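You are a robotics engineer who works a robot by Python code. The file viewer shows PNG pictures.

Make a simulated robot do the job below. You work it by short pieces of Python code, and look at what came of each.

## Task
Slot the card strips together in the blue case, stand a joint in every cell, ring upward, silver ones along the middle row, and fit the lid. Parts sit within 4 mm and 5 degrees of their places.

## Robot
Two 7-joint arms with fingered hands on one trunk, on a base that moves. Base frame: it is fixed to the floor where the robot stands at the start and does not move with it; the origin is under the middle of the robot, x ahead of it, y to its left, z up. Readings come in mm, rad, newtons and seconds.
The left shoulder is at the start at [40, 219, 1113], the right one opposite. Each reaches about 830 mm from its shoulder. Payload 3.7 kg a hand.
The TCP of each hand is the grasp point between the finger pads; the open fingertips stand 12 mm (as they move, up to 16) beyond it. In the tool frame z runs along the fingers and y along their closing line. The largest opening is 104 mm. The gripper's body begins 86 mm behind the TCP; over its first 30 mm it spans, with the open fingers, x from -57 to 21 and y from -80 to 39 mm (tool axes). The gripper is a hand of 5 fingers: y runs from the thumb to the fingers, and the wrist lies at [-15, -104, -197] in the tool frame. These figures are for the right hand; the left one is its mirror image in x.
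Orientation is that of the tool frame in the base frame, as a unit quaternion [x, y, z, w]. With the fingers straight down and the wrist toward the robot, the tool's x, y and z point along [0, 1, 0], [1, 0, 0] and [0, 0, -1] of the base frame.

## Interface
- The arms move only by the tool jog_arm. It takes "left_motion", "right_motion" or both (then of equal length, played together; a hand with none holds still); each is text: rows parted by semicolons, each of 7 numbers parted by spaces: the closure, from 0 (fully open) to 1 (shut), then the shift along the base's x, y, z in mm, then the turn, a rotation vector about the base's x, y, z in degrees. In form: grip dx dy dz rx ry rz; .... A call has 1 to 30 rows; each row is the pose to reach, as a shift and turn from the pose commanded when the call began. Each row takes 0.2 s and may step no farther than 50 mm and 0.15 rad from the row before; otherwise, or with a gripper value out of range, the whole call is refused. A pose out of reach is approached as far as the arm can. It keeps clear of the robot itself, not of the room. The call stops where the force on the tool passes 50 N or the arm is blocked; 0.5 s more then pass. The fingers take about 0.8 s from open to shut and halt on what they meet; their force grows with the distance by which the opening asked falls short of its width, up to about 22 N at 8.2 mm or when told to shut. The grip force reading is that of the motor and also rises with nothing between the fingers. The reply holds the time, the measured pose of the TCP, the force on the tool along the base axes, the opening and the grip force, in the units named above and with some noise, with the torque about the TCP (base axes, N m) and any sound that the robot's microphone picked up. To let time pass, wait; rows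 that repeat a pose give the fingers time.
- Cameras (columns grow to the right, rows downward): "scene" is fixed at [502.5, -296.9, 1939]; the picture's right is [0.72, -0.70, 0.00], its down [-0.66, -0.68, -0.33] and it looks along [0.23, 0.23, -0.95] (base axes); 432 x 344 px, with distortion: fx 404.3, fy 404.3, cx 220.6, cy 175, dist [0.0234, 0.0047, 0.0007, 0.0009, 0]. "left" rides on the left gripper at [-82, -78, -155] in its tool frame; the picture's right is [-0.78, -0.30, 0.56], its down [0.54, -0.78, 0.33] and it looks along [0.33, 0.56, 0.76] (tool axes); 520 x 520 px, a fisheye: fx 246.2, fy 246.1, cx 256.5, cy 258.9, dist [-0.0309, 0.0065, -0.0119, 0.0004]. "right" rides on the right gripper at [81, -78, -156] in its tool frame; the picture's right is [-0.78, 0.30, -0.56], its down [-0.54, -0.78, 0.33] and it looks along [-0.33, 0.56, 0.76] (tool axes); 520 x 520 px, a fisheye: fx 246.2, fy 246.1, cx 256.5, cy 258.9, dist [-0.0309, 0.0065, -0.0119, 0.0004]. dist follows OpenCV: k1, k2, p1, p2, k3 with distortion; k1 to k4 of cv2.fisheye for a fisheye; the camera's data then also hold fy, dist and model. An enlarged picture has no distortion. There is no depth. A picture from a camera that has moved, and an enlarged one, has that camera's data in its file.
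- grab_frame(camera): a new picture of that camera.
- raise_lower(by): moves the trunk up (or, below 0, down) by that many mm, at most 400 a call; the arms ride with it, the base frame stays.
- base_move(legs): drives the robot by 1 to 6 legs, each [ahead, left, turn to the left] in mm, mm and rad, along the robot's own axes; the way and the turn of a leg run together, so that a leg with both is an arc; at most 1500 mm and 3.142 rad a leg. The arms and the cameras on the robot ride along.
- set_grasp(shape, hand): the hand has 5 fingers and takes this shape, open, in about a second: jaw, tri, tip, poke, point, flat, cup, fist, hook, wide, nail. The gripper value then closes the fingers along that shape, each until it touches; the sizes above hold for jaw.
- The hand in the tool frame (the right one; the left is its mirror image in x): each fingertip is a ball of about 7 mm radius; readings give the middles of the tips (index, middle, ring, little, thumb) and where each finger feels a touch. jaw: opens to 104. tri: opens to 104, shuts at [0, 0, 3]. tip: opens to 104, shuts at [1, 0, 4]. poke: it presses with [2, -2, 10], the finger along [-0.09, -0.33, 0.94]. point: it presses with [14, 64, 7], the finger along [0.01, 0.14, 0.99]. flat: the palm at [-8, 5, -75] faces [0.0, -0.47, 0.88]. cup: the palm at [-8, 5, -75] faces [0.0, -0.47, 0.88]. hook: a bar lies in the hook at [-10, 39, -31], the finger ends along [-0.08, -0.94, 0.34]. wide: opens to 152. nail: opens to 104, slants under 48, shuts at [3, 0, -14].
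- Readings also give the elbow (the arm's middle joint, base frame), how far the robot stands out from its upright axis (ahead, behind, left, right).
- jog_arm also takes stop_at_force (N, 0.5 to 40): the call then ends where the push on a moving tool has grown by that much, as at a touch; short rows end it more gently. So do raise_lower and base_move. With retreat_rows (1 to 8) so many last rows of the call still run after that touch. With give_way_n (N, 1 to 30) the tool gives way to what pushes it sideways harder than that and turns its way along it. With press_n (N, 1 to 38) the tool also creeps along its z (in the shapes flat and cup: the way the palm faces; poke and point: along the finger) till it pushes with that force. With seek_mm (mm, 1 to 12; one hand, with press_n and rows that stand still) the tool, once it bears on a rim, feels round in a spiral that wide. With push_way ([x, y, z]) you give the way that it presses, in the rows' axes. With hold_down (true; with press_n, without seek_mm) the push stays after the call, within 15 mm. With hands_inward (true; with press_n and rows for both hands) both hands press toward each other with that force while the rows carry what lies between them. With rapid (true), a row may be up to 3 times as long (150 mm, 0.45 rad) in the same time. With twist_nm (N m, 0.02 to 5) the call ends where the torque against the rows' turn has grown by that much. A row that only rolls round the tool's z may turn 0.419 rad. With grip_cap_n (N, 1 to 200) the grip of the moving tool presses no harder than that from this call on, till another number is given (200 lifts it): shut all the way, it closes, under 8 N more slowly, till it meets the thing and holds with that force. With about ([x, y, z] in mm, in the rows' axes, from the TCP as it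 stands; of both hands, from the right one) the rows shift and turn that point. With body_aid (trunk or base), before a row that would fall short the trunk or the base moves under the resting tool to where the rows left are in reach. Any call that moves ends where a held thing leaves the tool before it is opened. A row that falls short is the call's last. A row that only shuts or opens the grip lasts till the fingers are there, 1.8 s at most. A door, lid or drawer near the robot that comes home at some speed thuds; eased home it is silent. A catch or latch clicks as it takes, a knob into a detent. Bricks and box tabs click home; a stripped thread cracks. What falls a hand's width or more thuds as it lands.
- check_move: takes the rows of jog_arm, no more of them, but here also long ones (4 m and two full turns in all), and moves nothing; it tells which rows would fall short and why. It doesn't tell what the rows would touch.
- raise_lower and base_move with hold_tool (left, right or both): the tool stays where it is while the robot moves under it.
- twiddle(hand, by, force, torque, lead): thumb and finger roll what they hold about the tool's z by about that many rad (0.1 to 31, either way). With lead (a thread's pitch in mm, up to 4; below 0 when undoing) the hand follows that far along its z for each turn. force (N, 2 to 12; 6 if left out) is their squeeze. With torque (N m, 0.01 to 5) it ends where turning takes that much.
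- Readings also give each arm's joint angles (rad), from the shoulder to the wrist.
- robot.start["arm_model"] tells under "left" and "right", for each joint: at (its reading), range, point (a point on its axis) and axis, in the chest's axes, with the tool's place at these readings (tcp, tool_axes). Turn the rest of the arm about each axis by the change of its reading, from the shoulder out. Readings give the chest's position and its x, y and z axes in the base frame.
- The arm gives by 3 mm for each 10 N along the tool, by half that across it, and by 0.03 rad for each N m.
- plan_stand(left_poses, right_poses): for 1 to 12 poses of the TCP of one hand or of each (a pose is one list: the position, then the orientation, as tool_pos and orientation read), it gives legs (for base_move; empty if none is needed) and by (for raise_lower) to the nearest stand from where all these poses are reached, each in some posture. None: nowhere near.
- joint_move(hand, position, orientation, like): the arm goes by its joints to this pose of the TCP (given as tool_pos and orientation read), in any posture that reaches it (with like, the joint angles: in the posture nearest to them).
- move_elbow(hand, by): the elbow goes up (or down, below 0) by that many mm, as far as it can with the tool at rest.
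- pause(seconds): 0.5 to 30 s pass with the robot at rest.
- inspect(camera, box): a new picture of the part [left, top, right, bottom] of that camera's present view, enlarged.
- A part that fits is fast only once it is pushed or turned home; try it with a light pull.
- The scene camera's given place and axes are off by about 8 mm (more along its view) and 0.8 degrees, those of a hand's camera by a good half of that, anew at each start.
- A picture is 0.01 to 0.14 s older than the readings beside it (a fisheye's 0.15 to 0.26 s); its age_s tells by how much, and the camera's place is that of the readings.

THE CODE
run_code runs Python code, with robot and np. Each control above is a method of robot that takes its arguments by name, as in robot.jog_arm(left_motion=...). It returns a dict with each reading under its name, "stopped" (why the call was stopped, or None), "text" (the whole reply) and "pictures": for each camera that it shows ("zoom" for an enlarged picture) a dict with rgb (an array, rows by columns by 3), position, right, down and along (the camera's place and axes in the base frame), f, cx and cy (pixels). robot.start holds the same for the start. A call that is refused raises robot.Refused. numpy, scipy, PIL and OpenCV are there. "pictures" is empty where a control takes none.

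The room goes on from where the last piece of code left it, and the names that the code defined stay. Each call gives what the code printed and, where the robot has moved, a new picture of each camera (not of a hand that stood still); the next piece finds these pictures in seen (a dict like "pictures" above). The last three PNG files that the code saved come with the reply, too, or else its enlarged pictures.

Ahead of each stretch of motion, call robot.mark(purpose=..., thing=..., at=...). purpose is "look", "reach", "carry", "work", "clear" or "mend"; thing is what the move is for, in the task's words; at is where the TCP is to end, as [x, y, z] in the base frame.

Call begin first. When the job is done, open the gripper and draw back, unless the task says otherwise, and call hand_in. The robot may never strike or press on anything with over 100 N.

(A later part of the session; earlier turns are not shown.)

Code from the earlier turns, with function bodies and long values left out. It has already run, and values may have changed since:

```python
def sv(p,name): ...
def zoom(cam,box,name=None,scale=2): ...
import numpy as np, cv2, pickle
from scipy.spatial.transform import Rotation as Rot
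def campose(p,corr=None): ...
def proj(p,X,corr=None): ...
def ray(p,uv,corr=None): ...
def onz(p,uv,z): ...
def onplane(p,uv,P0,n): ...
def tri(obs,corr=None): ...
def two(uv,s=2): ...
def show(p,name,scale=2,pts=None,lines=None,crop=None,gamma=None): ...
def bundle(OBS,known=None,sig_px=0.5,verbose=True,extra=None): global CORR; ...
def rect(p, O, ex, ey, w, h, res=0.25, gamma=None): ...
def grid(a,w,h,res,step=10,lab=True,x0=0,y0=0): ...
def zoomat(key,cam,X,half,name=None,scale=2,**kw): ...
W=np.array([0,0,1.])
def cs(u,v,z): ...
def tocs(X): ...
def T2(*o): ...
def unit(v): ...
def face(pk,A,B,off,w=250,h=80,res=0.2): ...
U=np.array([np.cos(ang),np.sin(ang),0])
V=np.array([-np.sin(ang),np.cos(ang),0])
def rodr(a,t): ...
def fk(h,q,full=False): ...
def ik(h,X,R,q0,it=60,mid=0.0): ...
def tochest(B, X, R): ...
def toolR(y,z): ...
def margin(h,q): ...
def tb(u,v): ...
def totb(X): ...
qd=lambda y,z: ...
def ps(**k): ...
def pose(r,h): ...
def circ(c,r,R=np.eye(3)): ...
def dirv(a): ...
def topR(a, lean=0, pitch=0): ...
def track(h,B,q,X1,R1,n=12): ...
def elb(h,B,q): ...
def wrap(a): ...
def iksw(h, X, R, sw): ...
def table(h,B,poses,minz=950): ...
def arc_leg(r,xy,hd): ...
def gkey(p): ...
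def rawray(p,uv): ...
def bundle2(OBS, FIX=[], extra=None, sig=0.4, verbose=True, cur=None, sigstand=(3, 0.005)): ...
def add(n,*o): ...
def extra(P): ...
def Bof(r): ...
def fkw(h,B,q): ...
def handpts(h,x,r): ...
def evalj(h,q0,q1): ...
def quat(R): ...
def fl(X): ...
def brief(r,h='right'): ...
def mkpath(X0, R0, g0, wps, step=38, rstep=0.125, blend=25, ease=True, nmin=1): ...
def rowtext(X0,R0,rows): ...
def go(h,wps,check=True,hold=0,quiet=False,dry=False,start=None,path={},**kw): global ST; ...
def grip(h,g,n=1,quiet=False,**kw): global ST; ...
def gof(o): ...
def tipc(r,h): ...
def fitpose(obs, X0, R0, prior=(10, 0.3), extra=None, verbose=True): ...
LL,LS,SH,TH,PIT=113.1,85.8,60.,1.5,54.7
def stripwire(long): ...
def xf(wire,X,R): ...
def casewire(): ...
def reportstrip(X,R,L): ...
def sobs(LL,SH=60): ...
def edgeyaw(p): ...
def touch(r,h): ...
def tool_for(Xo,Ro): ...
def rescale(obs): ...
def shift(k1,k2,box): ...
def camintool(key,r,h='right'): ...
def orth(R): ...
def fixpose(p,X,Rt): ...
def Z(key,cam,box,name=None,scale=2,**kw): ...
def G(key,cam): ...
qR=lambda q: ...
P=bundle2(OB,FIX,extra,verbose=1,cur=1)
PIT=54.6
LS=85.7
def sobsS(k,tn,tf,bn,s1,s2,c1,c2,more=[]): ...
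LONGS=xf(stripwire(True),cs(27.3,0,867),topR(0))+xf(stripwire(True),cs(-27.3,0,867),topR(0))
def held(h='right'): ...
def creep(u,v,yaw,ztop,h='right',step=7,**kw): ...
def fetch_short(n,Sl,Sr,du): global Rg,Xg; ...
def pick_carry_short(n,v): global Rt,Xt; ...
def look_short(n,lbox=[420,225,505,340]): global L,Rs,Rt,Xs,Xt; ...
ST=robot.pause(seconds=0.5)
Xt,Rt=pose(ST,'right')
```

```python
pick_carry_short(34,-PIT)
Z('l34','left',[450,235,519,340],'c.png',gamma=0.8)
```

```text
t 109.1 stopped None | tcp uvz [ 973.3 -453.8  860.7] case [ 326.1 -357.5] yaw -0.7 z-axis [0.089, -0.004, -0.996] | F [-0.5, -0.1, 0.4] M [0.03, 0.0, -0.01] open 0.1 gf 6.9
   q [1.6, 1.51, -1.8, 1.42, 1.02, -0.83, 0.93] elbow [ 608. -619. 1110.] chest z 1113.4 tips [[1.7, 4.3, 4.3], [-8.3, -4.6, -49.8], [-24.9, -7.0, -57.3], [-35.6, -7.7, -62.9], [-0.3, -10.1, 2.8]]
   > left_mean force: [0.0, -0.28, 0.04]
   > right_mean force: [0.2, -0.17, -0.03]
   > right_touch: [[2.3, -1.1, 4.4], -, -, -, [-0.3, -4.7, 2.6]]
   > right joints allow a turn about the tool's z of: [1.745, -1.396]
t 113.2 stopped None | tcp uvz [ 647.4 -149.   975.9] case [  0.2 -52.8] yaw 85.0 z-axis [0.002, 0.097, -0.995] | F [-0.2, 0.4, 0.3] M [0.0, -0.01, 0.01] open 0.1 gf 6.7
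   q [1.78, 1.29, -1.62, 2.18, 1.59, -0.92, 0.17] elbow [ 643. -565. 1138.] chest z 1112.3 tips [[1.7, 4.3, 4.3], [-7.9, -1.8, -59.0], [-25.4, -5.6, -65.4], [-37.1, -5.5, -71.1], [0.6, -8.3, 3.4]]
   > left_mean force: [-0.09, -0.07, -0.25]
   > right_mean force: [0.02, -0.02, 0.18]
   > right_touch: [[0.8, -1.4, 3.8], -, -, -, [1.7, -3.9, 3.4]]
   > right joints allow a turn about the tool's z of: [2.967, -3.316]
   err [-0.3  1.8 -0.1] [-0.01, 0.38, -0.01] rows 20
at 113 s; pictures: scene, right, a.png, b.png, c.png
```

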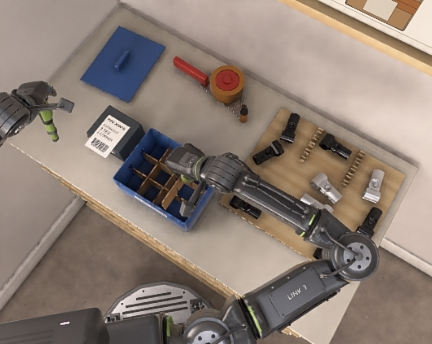

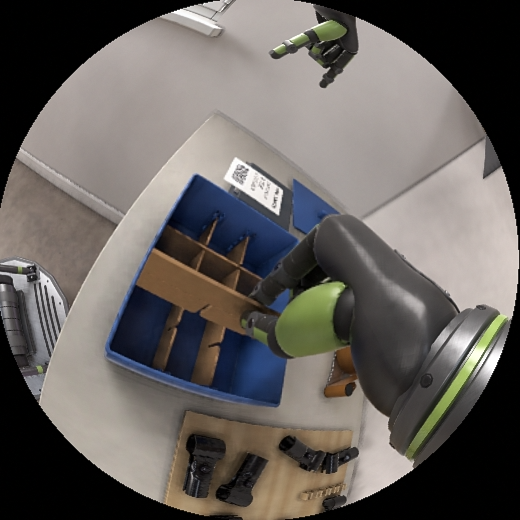

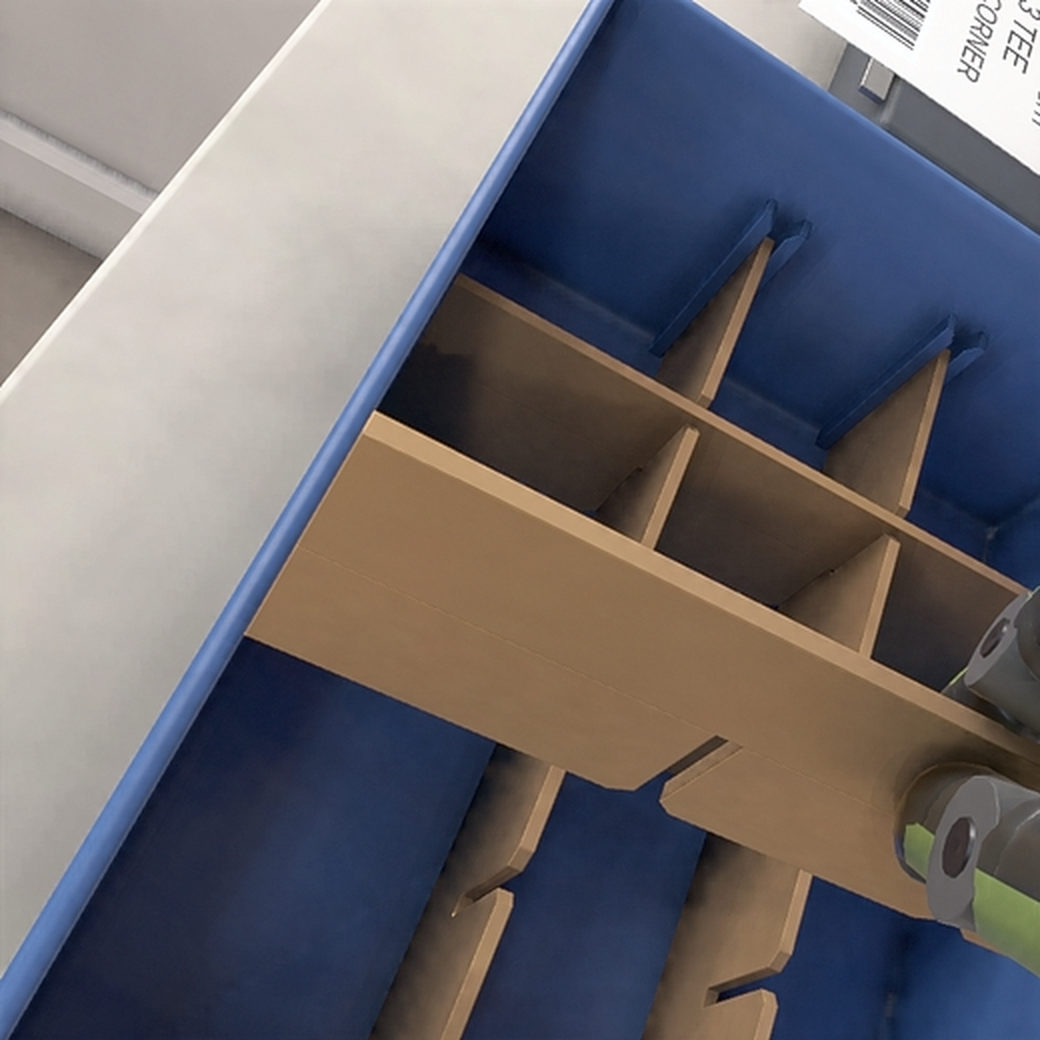

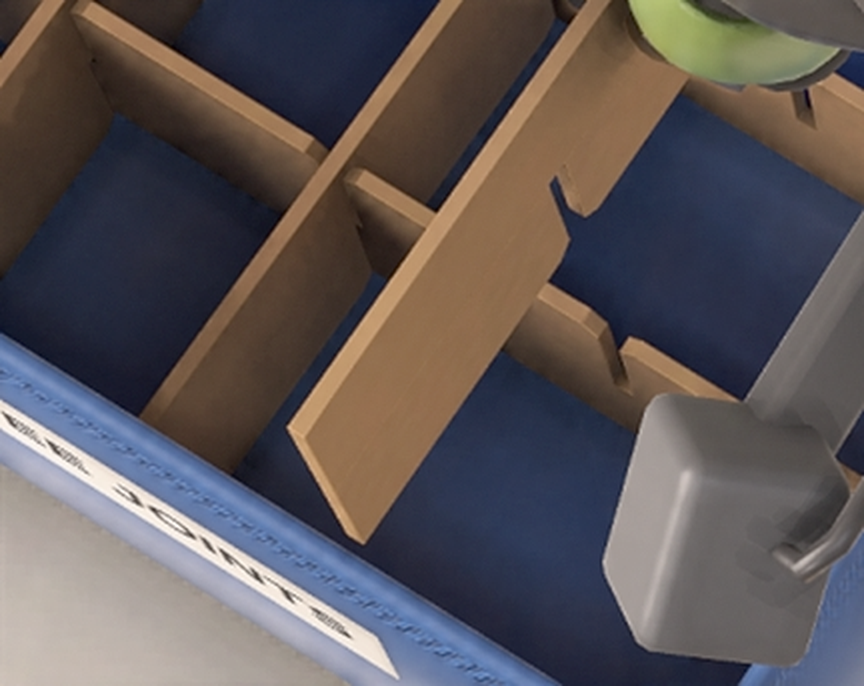

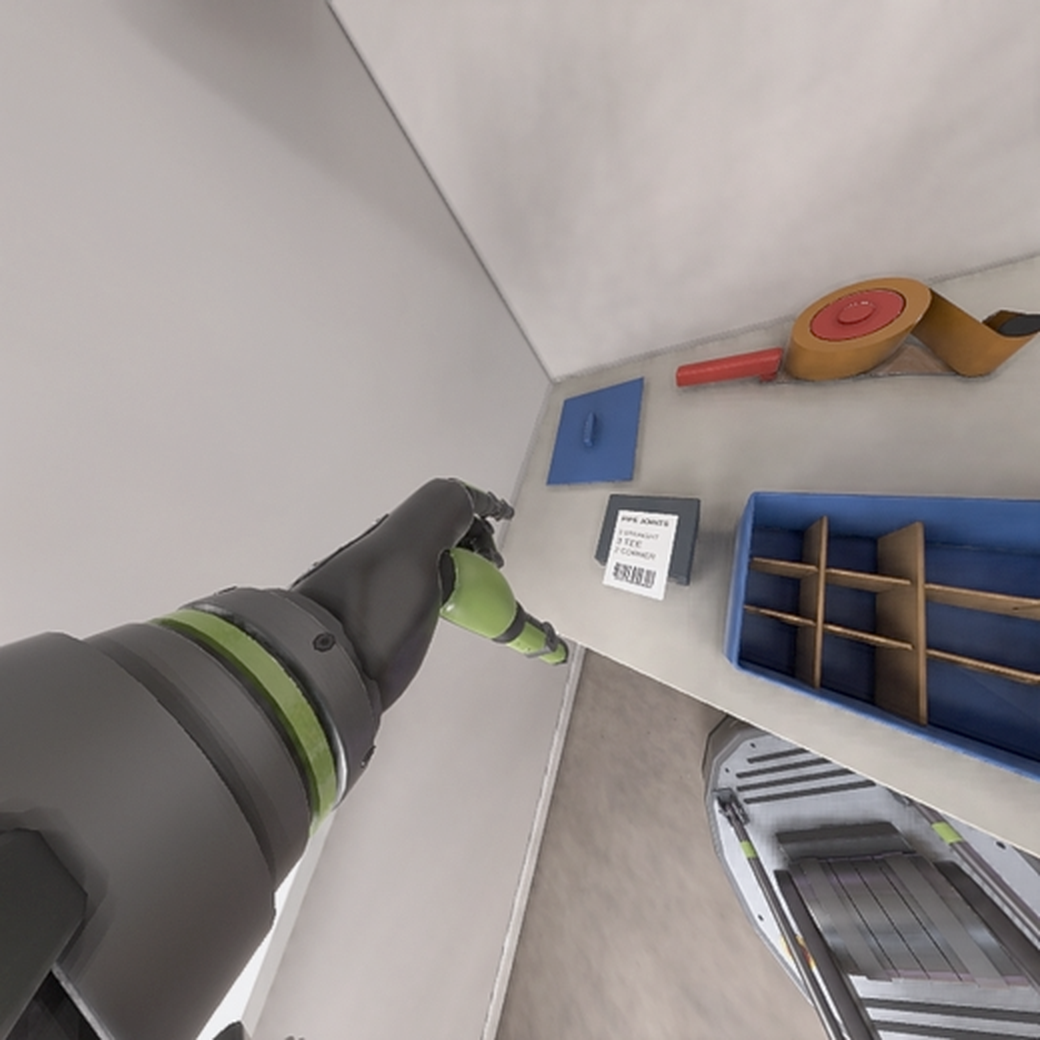

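```python
obs=sobsS('r34_a',(364,433),(375,410),(245,634),(719,736),(741,746),(634,790),(660,801),[('r34_a',(1039,746),(LS,TH,0),(-LS,TH,0)),
 ('s34',(287,428),(LS,TH,0)),('s34',(364,545),(LS,-TH,60)),('s34',(303,438),(LS,-TH,0))])
Xs,Rs=fitpose(obs,cs(0,-PIT,984),topR(90)); reportstrip(Xs,Rs,LS); Hx,HR=Rt.T@(Xs-Xt),Rt.T@Rs; print(Hx,np.degrees(Rot.from_matrix(HR).as_rotvec()))
print('near wall',[tocs(onz('r34_a',two(uv),909.5)) for uv in ((609,5),(8,1036))])
b=creep(0.0,-PIT+0.2,90,975,step=5,hold=3); print(ST['right_fingertips'])
look_short(35)
```

```text
sd [0.16, 0.44, 0.64] [0.26, 0.27, 0.22]
res [0.19, 0.04, 0.08, 0.34, 0.28, 0.08, 0.2, 0.12, 1.0, 1.18, 0.99]
   +top [-85.8 -53.8 983.8]
   +bot [-85.6 -54.7 923.8]
   -top [ 85.6 -54.5 984.4]
   -bot [ 85.8 -55.4 924.4]
[ 0.2 -0.6 -8.3] [ 6.4 -0.4 -4.8]
near wall [array([-86.1, 103.8, 909.5]), array([ -85.8, -106.7,  909.5])]
t 114.7 None top [ -0.7 -56.7 975.9] bot [ -0.5 -56.9 915.9] rot [-0.13, -0.25, 0.22] F [-0.6, -0.1, 0.6]
[[1.7, 4.3, 4.3], [-7.9, -1.8, -59.0], [-24.8, -4.1, -64.2], [-37.1, -5.5, -71.1], [1.4, -8.9, 2.9]]
   +top [-86.4 -57.  975.5]
   +bot [-86.2 -57.2 915.5]
   -top [ 85.  -56.3 976.2]
   -bot [ 85.2 -56.5 916.2]
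at 115 s; pictures: scene, right, a.png, b.png
```

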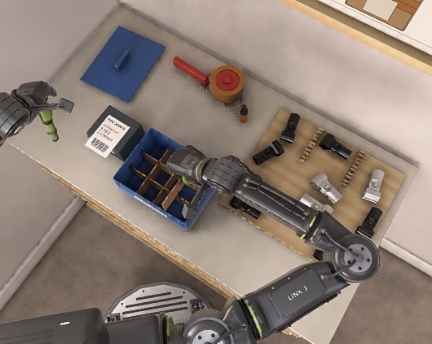

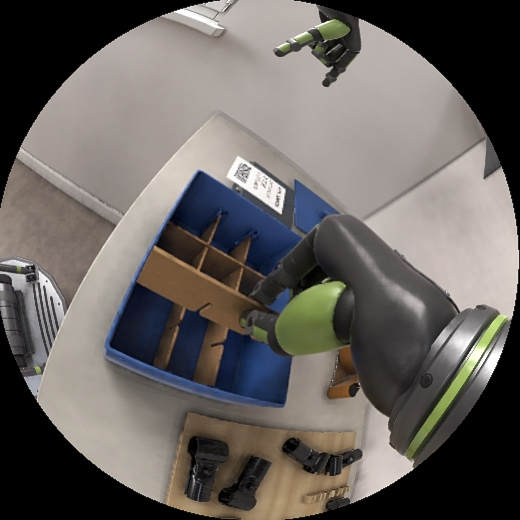

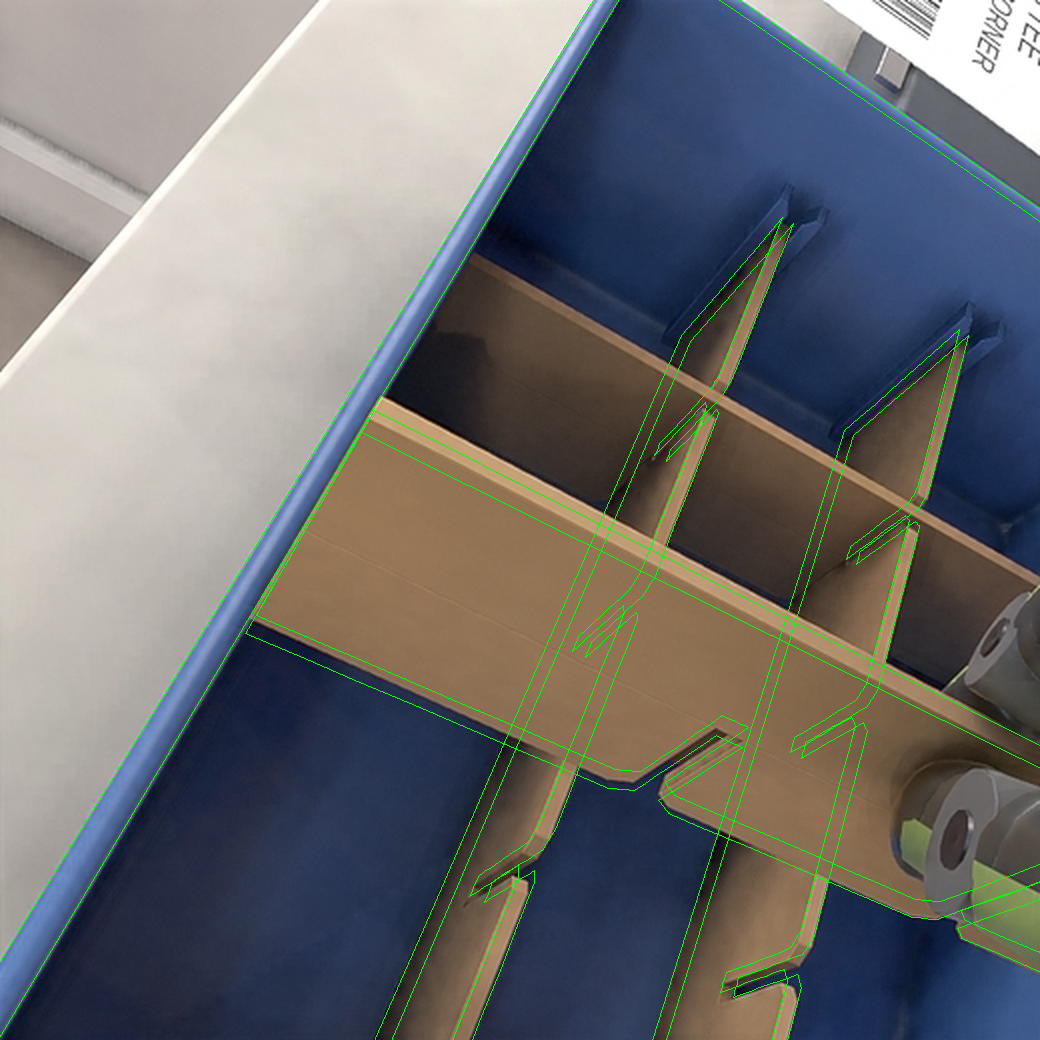

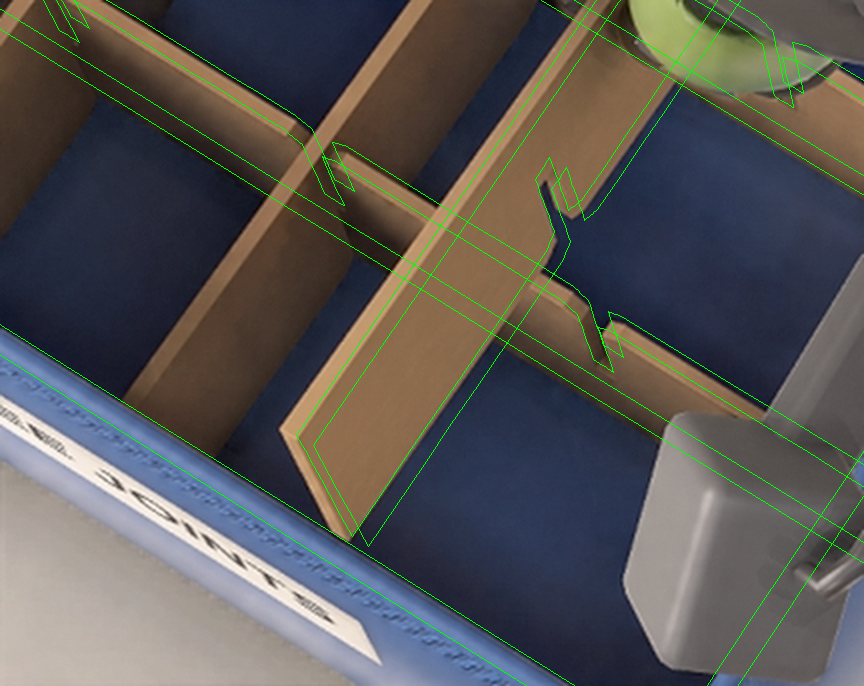

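```python
b=creep(0.4,-56.0,91.3,973,step=5)
if abs(b[0]-0.4)<=0.8:
    b=creep(0.4,-56.0,91.3,961,step=5,hold=2)
look_short(36)
```

```text
t 115.7 None top [  1.2 -54.9 972.4] bot [  1.3 -54.9 912.4] rot [-0.02, -0.06, -0.27] F [-0.3, 0.4, -0.9]
   +top [-84.5 -56.4 972.3]
   +bot [-84.4 -56.5 912.3]
   -top [ 86.9 -53.4 972.4]
   -bot [ 87.  -53.4 912.4]
at 116 s; pictures: scene, right, a.png, b.png
```

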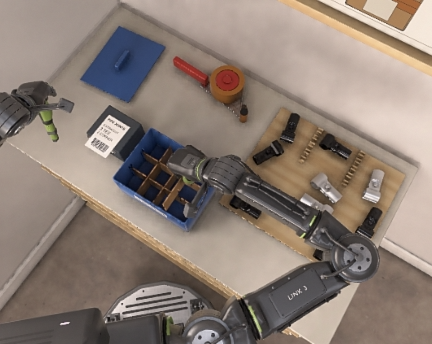

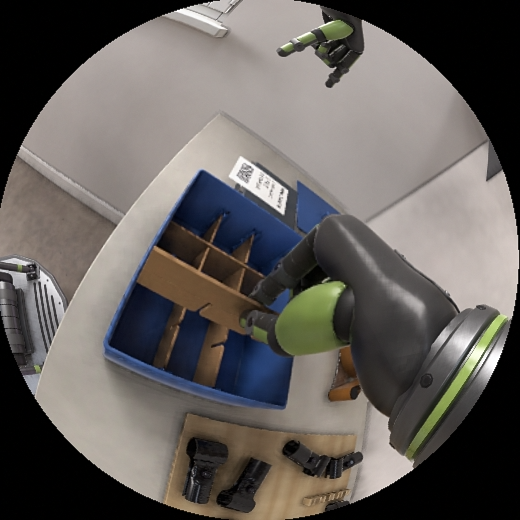

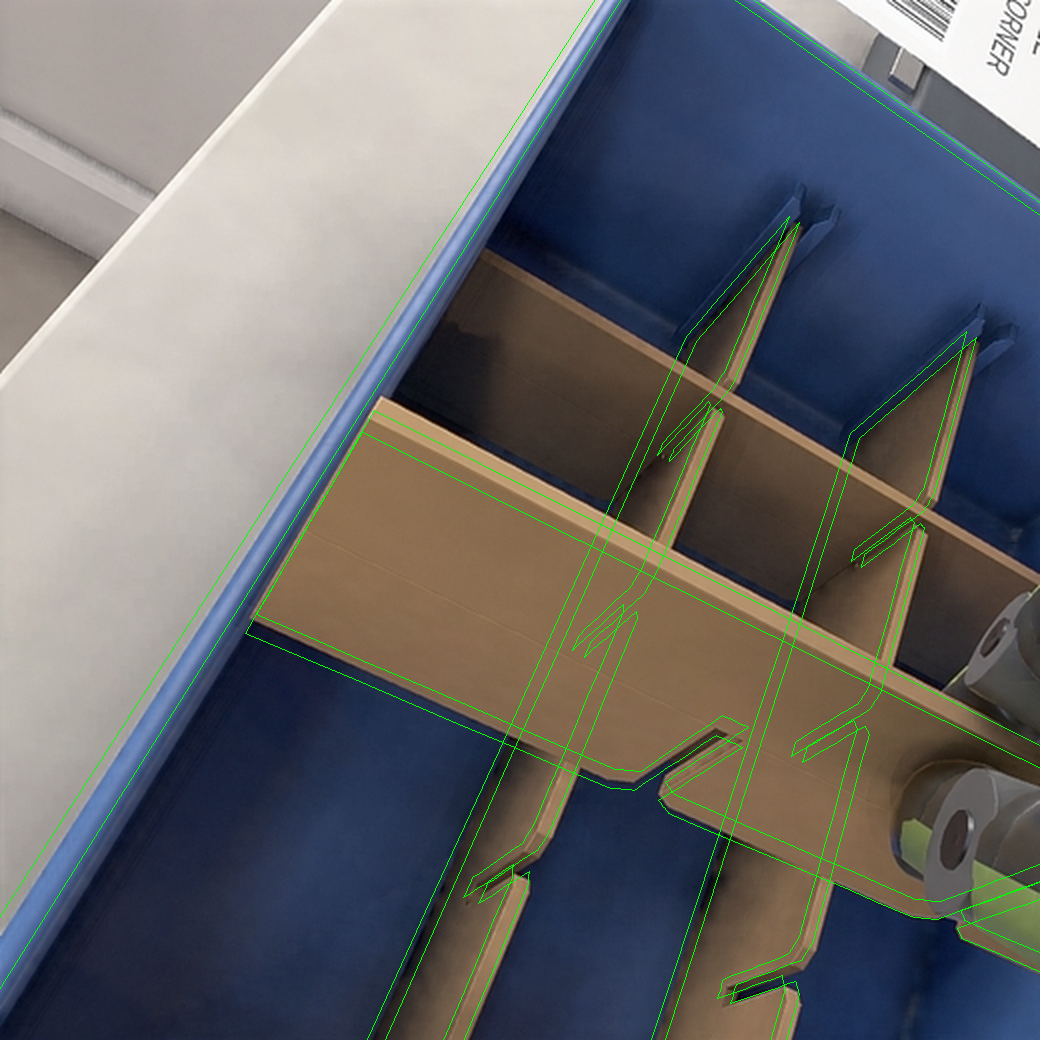

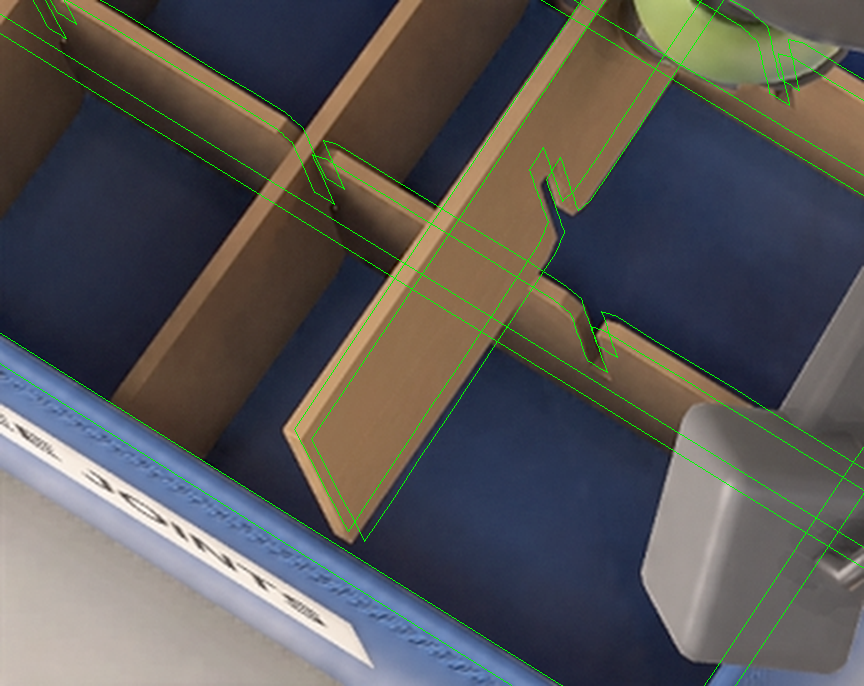

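```python
def rel(h,d,rot=(0,0,0),g=None,**kw):
    X0,R0=pose(ST,h); return go(h,[(X0+np.array(d,float),Rot.from_rotvec(np.radians(rot)).as_matrix()@R0,g)],**kw)
rel('right',-0.5*V-11*W,path=dict(step=5),hold=2,quiet=True)
look_short(37)
```

```text
+top [-84.6 -57.2 960.9]
   +bot [-84.4 -57.3 900.9]
   -top [ 86.8 -54.2 961.4]
   -bot [ 87.  -54.2 901.4]
at 117 s; pictures: scene, right, a.png, b.png
```

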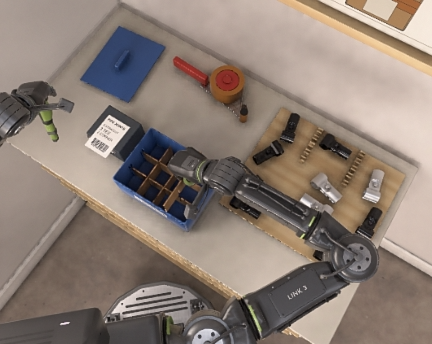

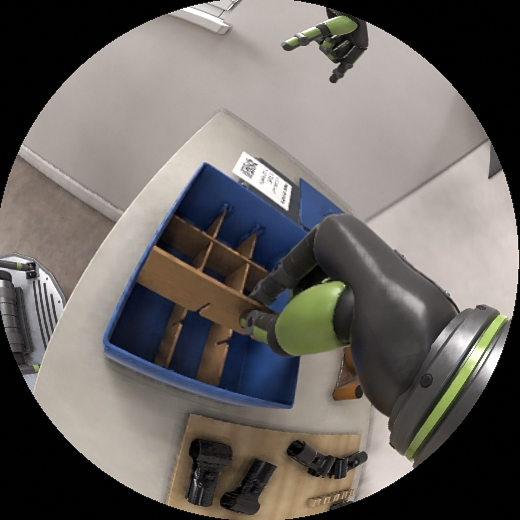

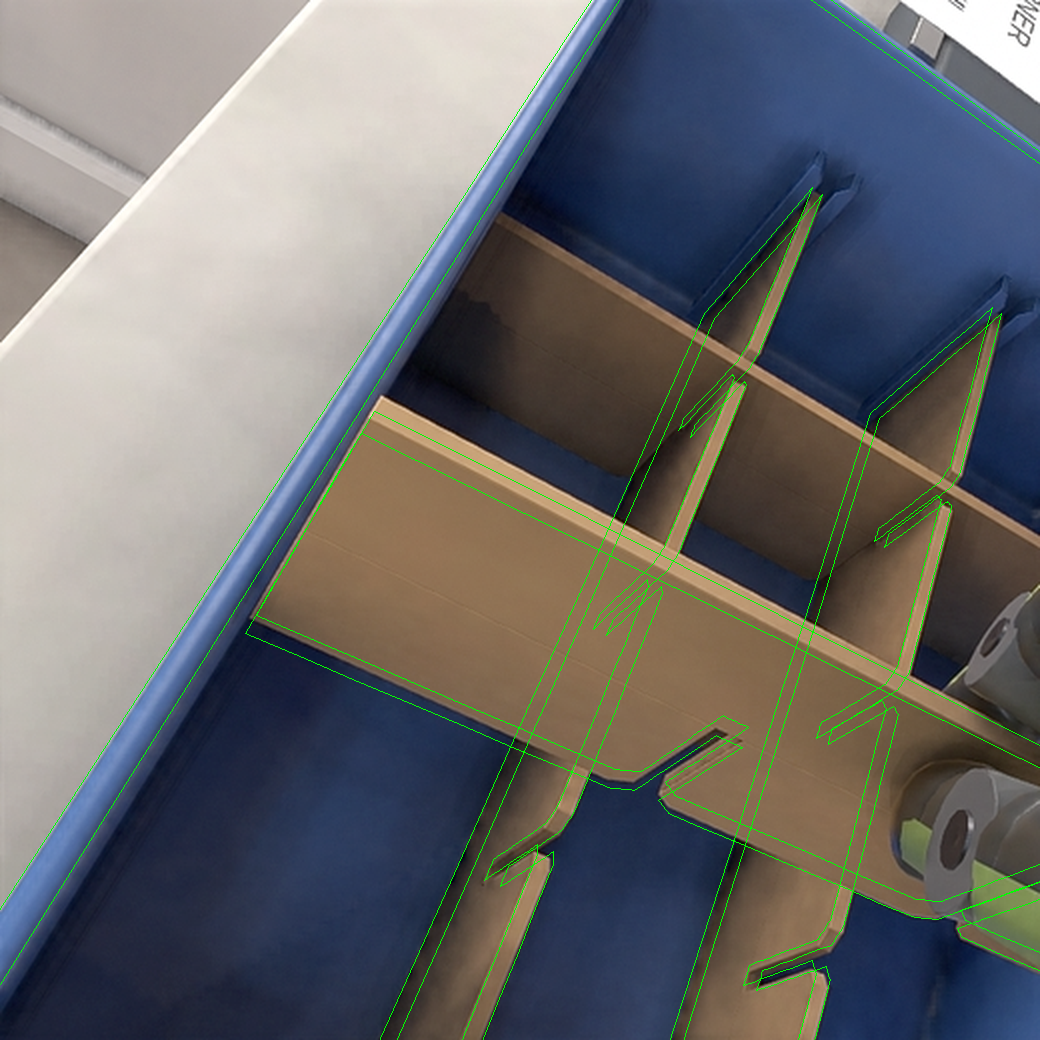

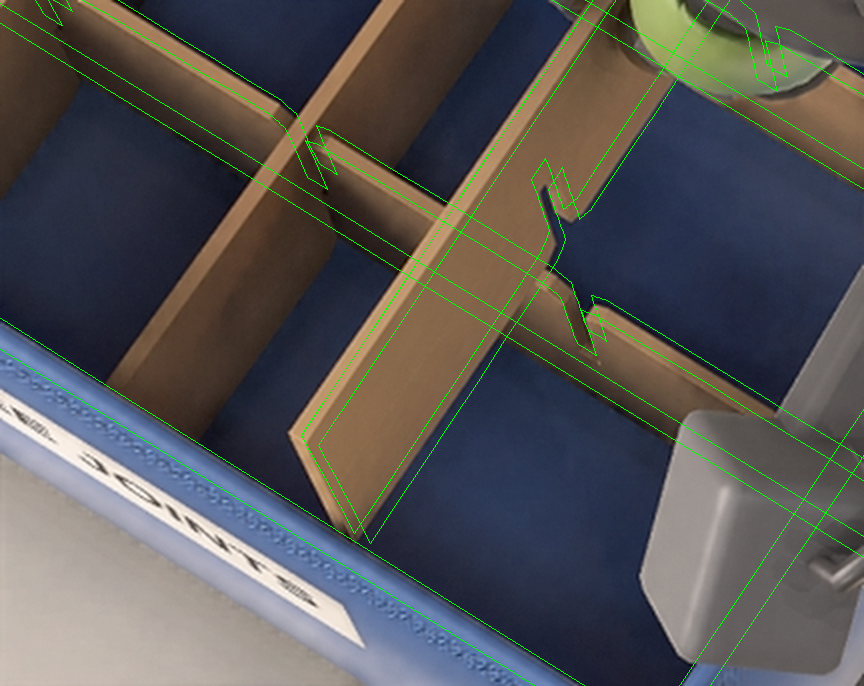

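```python
rel('right',-0.3*V-96*W,path=dict(step=8),hold=2,stop_at_force=3)
Z('r38_b','right',[110,195,285,355],'a.png',gamma=0.7,lines=xf(stripwire(False),cs(0,-PIT,866),topR(90)))
```

```text
t 122.4 stopped None | tcp uvz [ 647.8 -151.5  857.3] case [  0.6 -55.2] yaw 86.2 z-axis [-0.001, 0.111, -0.994] | F [0.4, 0.3, 1.8] M [0.03, 0.02, 0.0] open 0.1 gf 7.0
   q [1.5, 1.29, -1.76, 2.15, 1.29, -0.61, 0.18] elbow [ 645. -565. 1105.] chest z 1118.1 tips [[2.6, 4.4, 3.9], [-7.9, -1.8, -59.0], [-24.8, -4.1, -64.2], [-37.1, -5.5, -71.1], [1.3, -8.3, 2.8]]
   > left_mean force: [0.03, 0.11, 0.22]
   > right_mean force: [0.27, -0.03, 1.61]
   > right_touch: [[2.4, -0.6, 3.8], -, -, -, [3.0, -2.7, 3.1]]
   > right joints allow a turn about the tool's z of: [2.443, -3.316]
   err [-0.6 -0.9  0.3] [0.0, 0.0, 0.0] rows 16
at 122 s; pictures: scene, right, a.png
```

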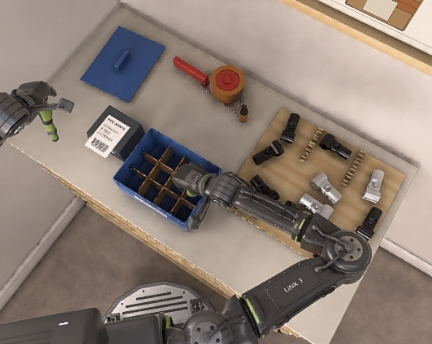

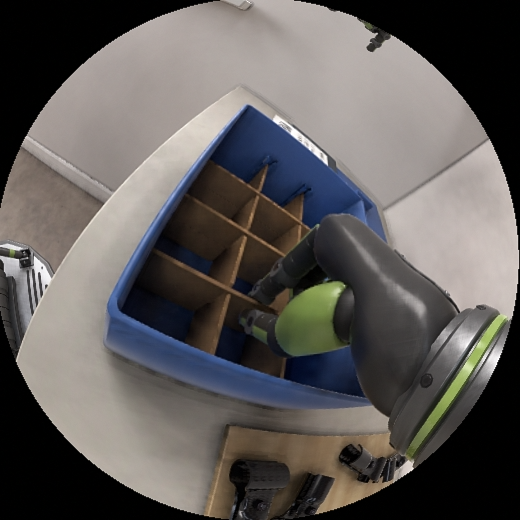

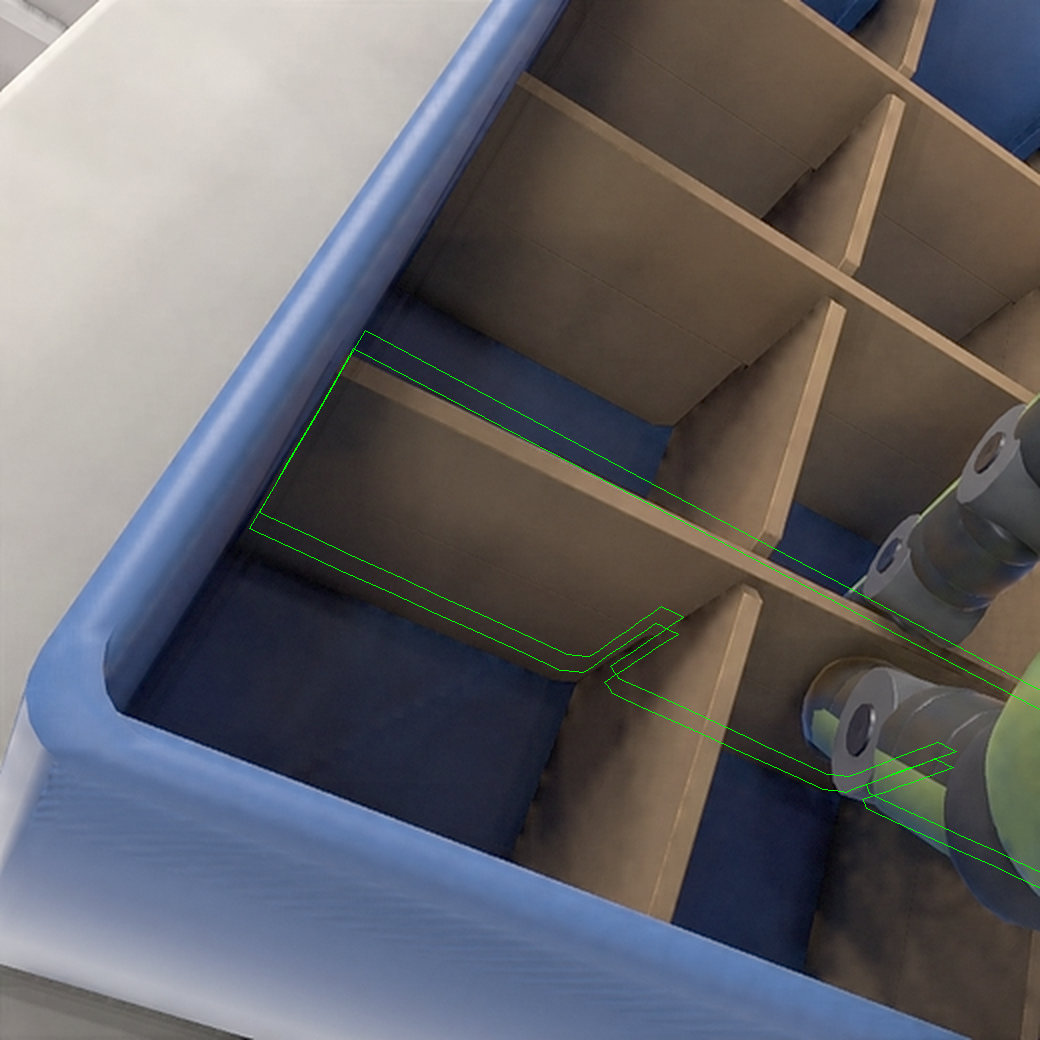

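```python
# joint frame: x along the ring's axis, y from socket to ring, z toward the nut; origin in the ring's middle
JR,JW,JL,JS=16.,20.5,78.,16.
def jointwire(JR=None,JW=None,JL=None,JS=None):
    g=globals(); JR=JR or g['JR']; JW=JW or g['JW']; JL=JL or g['JL']; JS=JS or g['JS']
    t=np.linspace(0,2*np.pi,25); o=[]
    for x in (JW,-JW): o.append(np.c_[np.full(25,x),JR*np.cos(t),JR*np.sin(t)])
    o.append(np.c_[JS*np.cos(t),np.full(25,-JL),JS*np.sin(t)])
    o.append(np.array([[JW,JR,0],[-JW,JR,0]])); o.append(np.array([[JW,0,JR],[-JW,0,JR]]))
    o.append(np.array([[0,-JL,JS],[0,-45,JS]])); o.append(np.array([[JS,-JL,0],[JS,-30,0]])); o.append(np.array([[-JS,-JL,0],[-JS,-30,0]]))
    o.append(np.c_[3*np.cos(t),-31+3*np.sin(t),np.full(25,15)])
    return o
def lying(u,v,a,z=824.):
    j=dirv(a); return tb(u,v)+z*W,np.stack([np.cross(j,W),j,W],1)
def topmap(pk,c,z,w=130,res=0.2,g=0.6):
    return np.array(grid(rect(pk,tb(*c)+z*W,-V,U,w,w,res,gamma=g),w,w,res,10,x0=-c[1],y0=c[0]))
print(totb(P['nut1']),P['nut1'][2],totb(P['nut2']),totb(P['nut3']))
X,R=lying(882.5,-453.5,73)
L=xf(jointwire(),X,R)
show('r26','a.png',lines=L);show('J_s','b.png',lines=L);show('J_r','c.png',lines=L)
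```

```text
[ 874.4 -483.3] 838.1210619971095 [ 951.8 -596.4] [ 808.5 -484.3]
at 122 s; pictures: a.png, b.png, c.png
```

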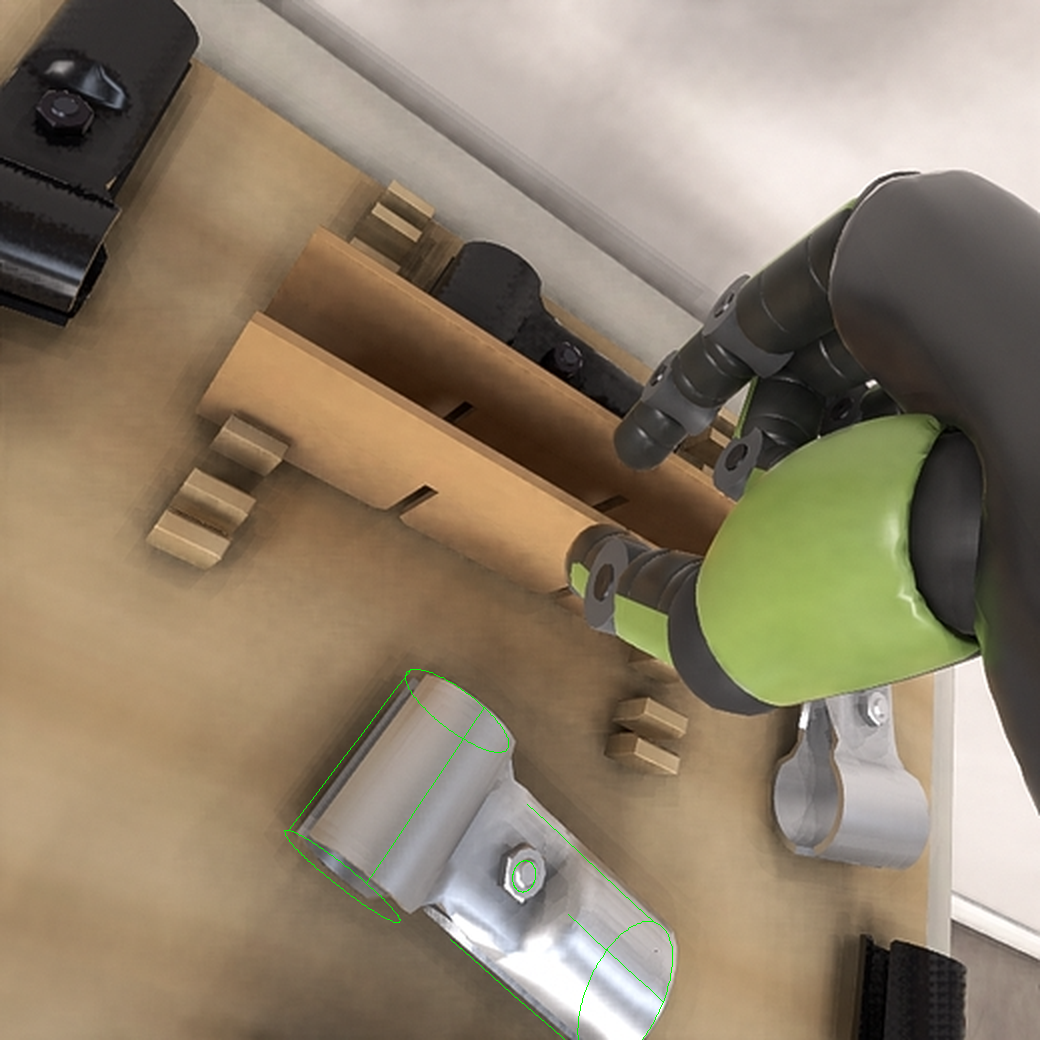

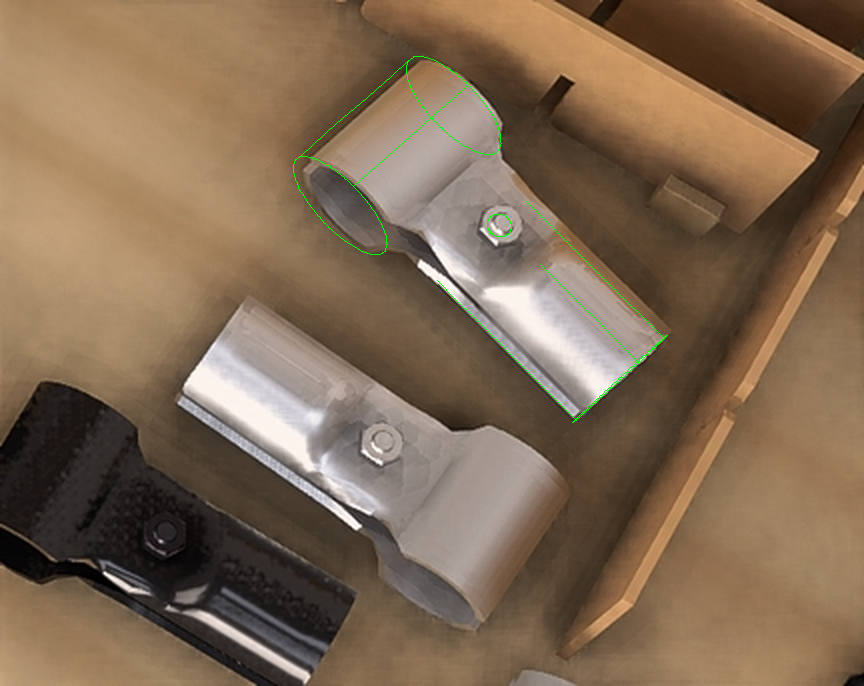

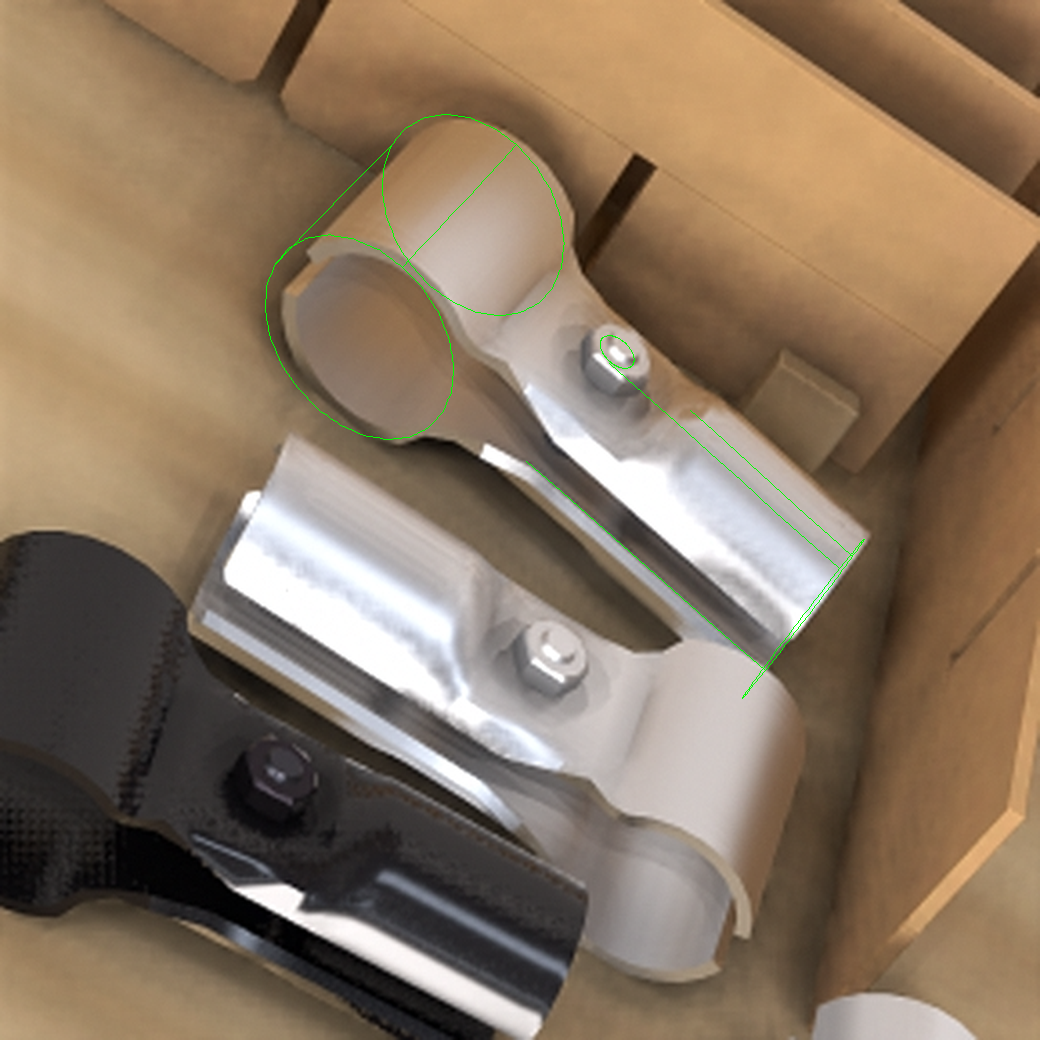

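```python
import inspect
X0,R0=pose(ST,'right')
robot.mark(purpose='clear',thing='card strip',at=(X0+[0,0,100]).tolist())
grip('right',gof(15),quiet=True)
r=rel('right',[0,0,100],g=gof(15),hold=0)
Z('cs_done','scene',[112,122,228,234],'a.png')
Z('all','scene',[180,60,432,300],'b.png')
```

```text
t 125.1 stopped None | tcp uvz [ 647.5 -150.2  956. ] case [  0.3 -53.9] yaw 86.2 z-axis [-0.001, 0.109, -0.994] | F [-0.4, -0.7, 0.7] M [0.0, -0.02, -0.03] open 15.7 gf 0.1
   q [1.67, 1.31, -1.59, 2.18, 1.56, -0.87, 0.13] elbow [ 640. -568. 1124.] chest z 1118.0 tips [[0.6, 15.9, 3.7], [-8.1, -3.6, -47.9], [-24.5, -7.3, -55.0], [-37.2, -8.9, -62.5], [0.1, -16.0, 3.4]]
   > right joints allow a turn about the tool's z of: [2.967, -3.316]
   err [-2.3  0.5  0.5] [0.0, 0.0, 0.0] rows 4
at 125 s; pictures: scene, right, a.png, b.png
```

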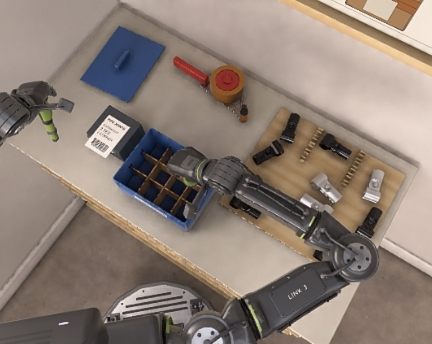

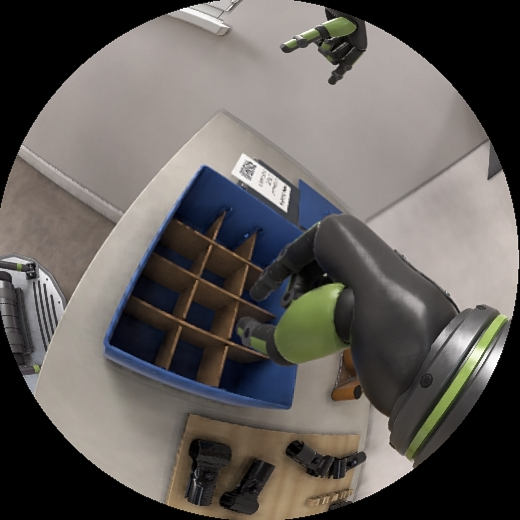

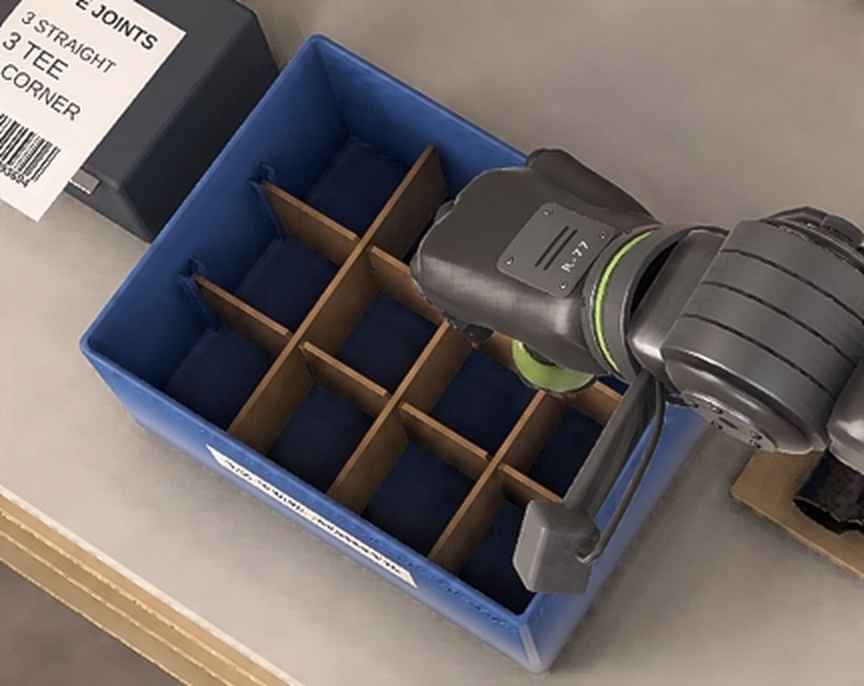

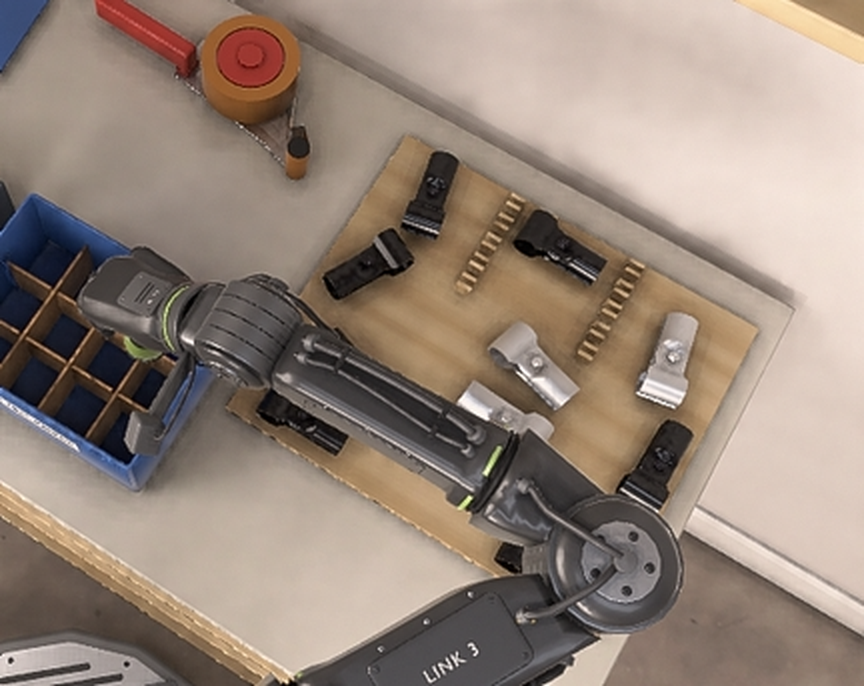

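```python
X,R=pose(ST,'right')
zoomat('hL','left',X+R@np.array([-15,0,-40]),24,'a.png',gamma=0.6)
Z('hR','right',[225,200,385,385],'b.png',gamma=0.6)
Z('jR','right',[175,425,290,515],'c.png',gamma=0.5)
```

```text
Traceback (most recent call last):
  File "code90", line 2, in <module>
    zoomat('hL','left',X+R@np.array([-15,0,-40]),24,'a.png',gamma=0.6)
    ~~~~~~^^^^^^^^^^^^^^^^^^^^^^^^^^^^^^^^^^^^^^^^^^^^^^^^^^^^^^^^^^^^
Refused: 529 is not a number from 0 to 520
at 125 s; pictures: none, as the robot has not moved
```

```python
G('L','left')
print(proj(P['L'],np.array([X,X+R@np.array([-15,0,-40])])))
Z('hL','left',[455,225,515,295],'a.png',gamma=0.6)
Z('hR','right',[225,200,385,385],'b.png',gamma=0.6)
Z('jR','right',[175,425,290,515],'c.png',gamma=0.5)
```

```text
Traceback (most recent call last):
  File "code91", line 2, in <module>
    print(proj(P['L'],np.array([X,X+R@np.array([-15,0,-40])])))
               ~^^^^^
KeyError: 'L'
at 125 s; pictures: none, as the robot has not moved
```

```python
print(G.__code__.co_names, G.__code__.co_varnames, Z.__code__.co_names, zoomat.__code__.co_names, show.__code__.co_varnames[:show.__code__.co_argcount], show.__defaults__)
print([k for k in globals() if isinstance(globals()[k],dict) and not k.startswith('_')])
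Z('hL','left',[455,225,515,295],'a.png',gamma=0.6)
Z('hR','right',[225,200,385,385],'b.png',gamma=0.6)
Z('jR','right',[175,425,290,515],'c.png',gamma=0.5)
```

```text
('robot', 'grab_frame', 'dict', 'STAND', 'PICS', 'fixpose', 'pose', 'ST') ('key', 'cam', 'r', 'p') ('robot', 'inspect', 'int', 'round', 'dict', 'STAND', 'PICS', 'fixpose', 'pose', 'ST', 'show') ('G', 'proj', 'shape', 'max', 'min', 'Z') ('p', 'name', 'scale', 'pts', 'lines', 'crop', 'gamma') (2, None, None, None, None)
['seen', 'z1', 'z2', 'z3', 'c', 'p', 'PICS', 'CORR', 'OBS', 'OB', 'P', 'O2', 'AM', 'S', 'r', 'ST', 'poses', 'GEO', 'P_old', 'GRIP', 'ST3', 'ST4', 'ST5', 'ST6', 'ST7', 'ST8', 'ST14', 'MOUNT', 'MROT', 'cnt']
at 125 s; pictures: a.png, b.png, c.png
```

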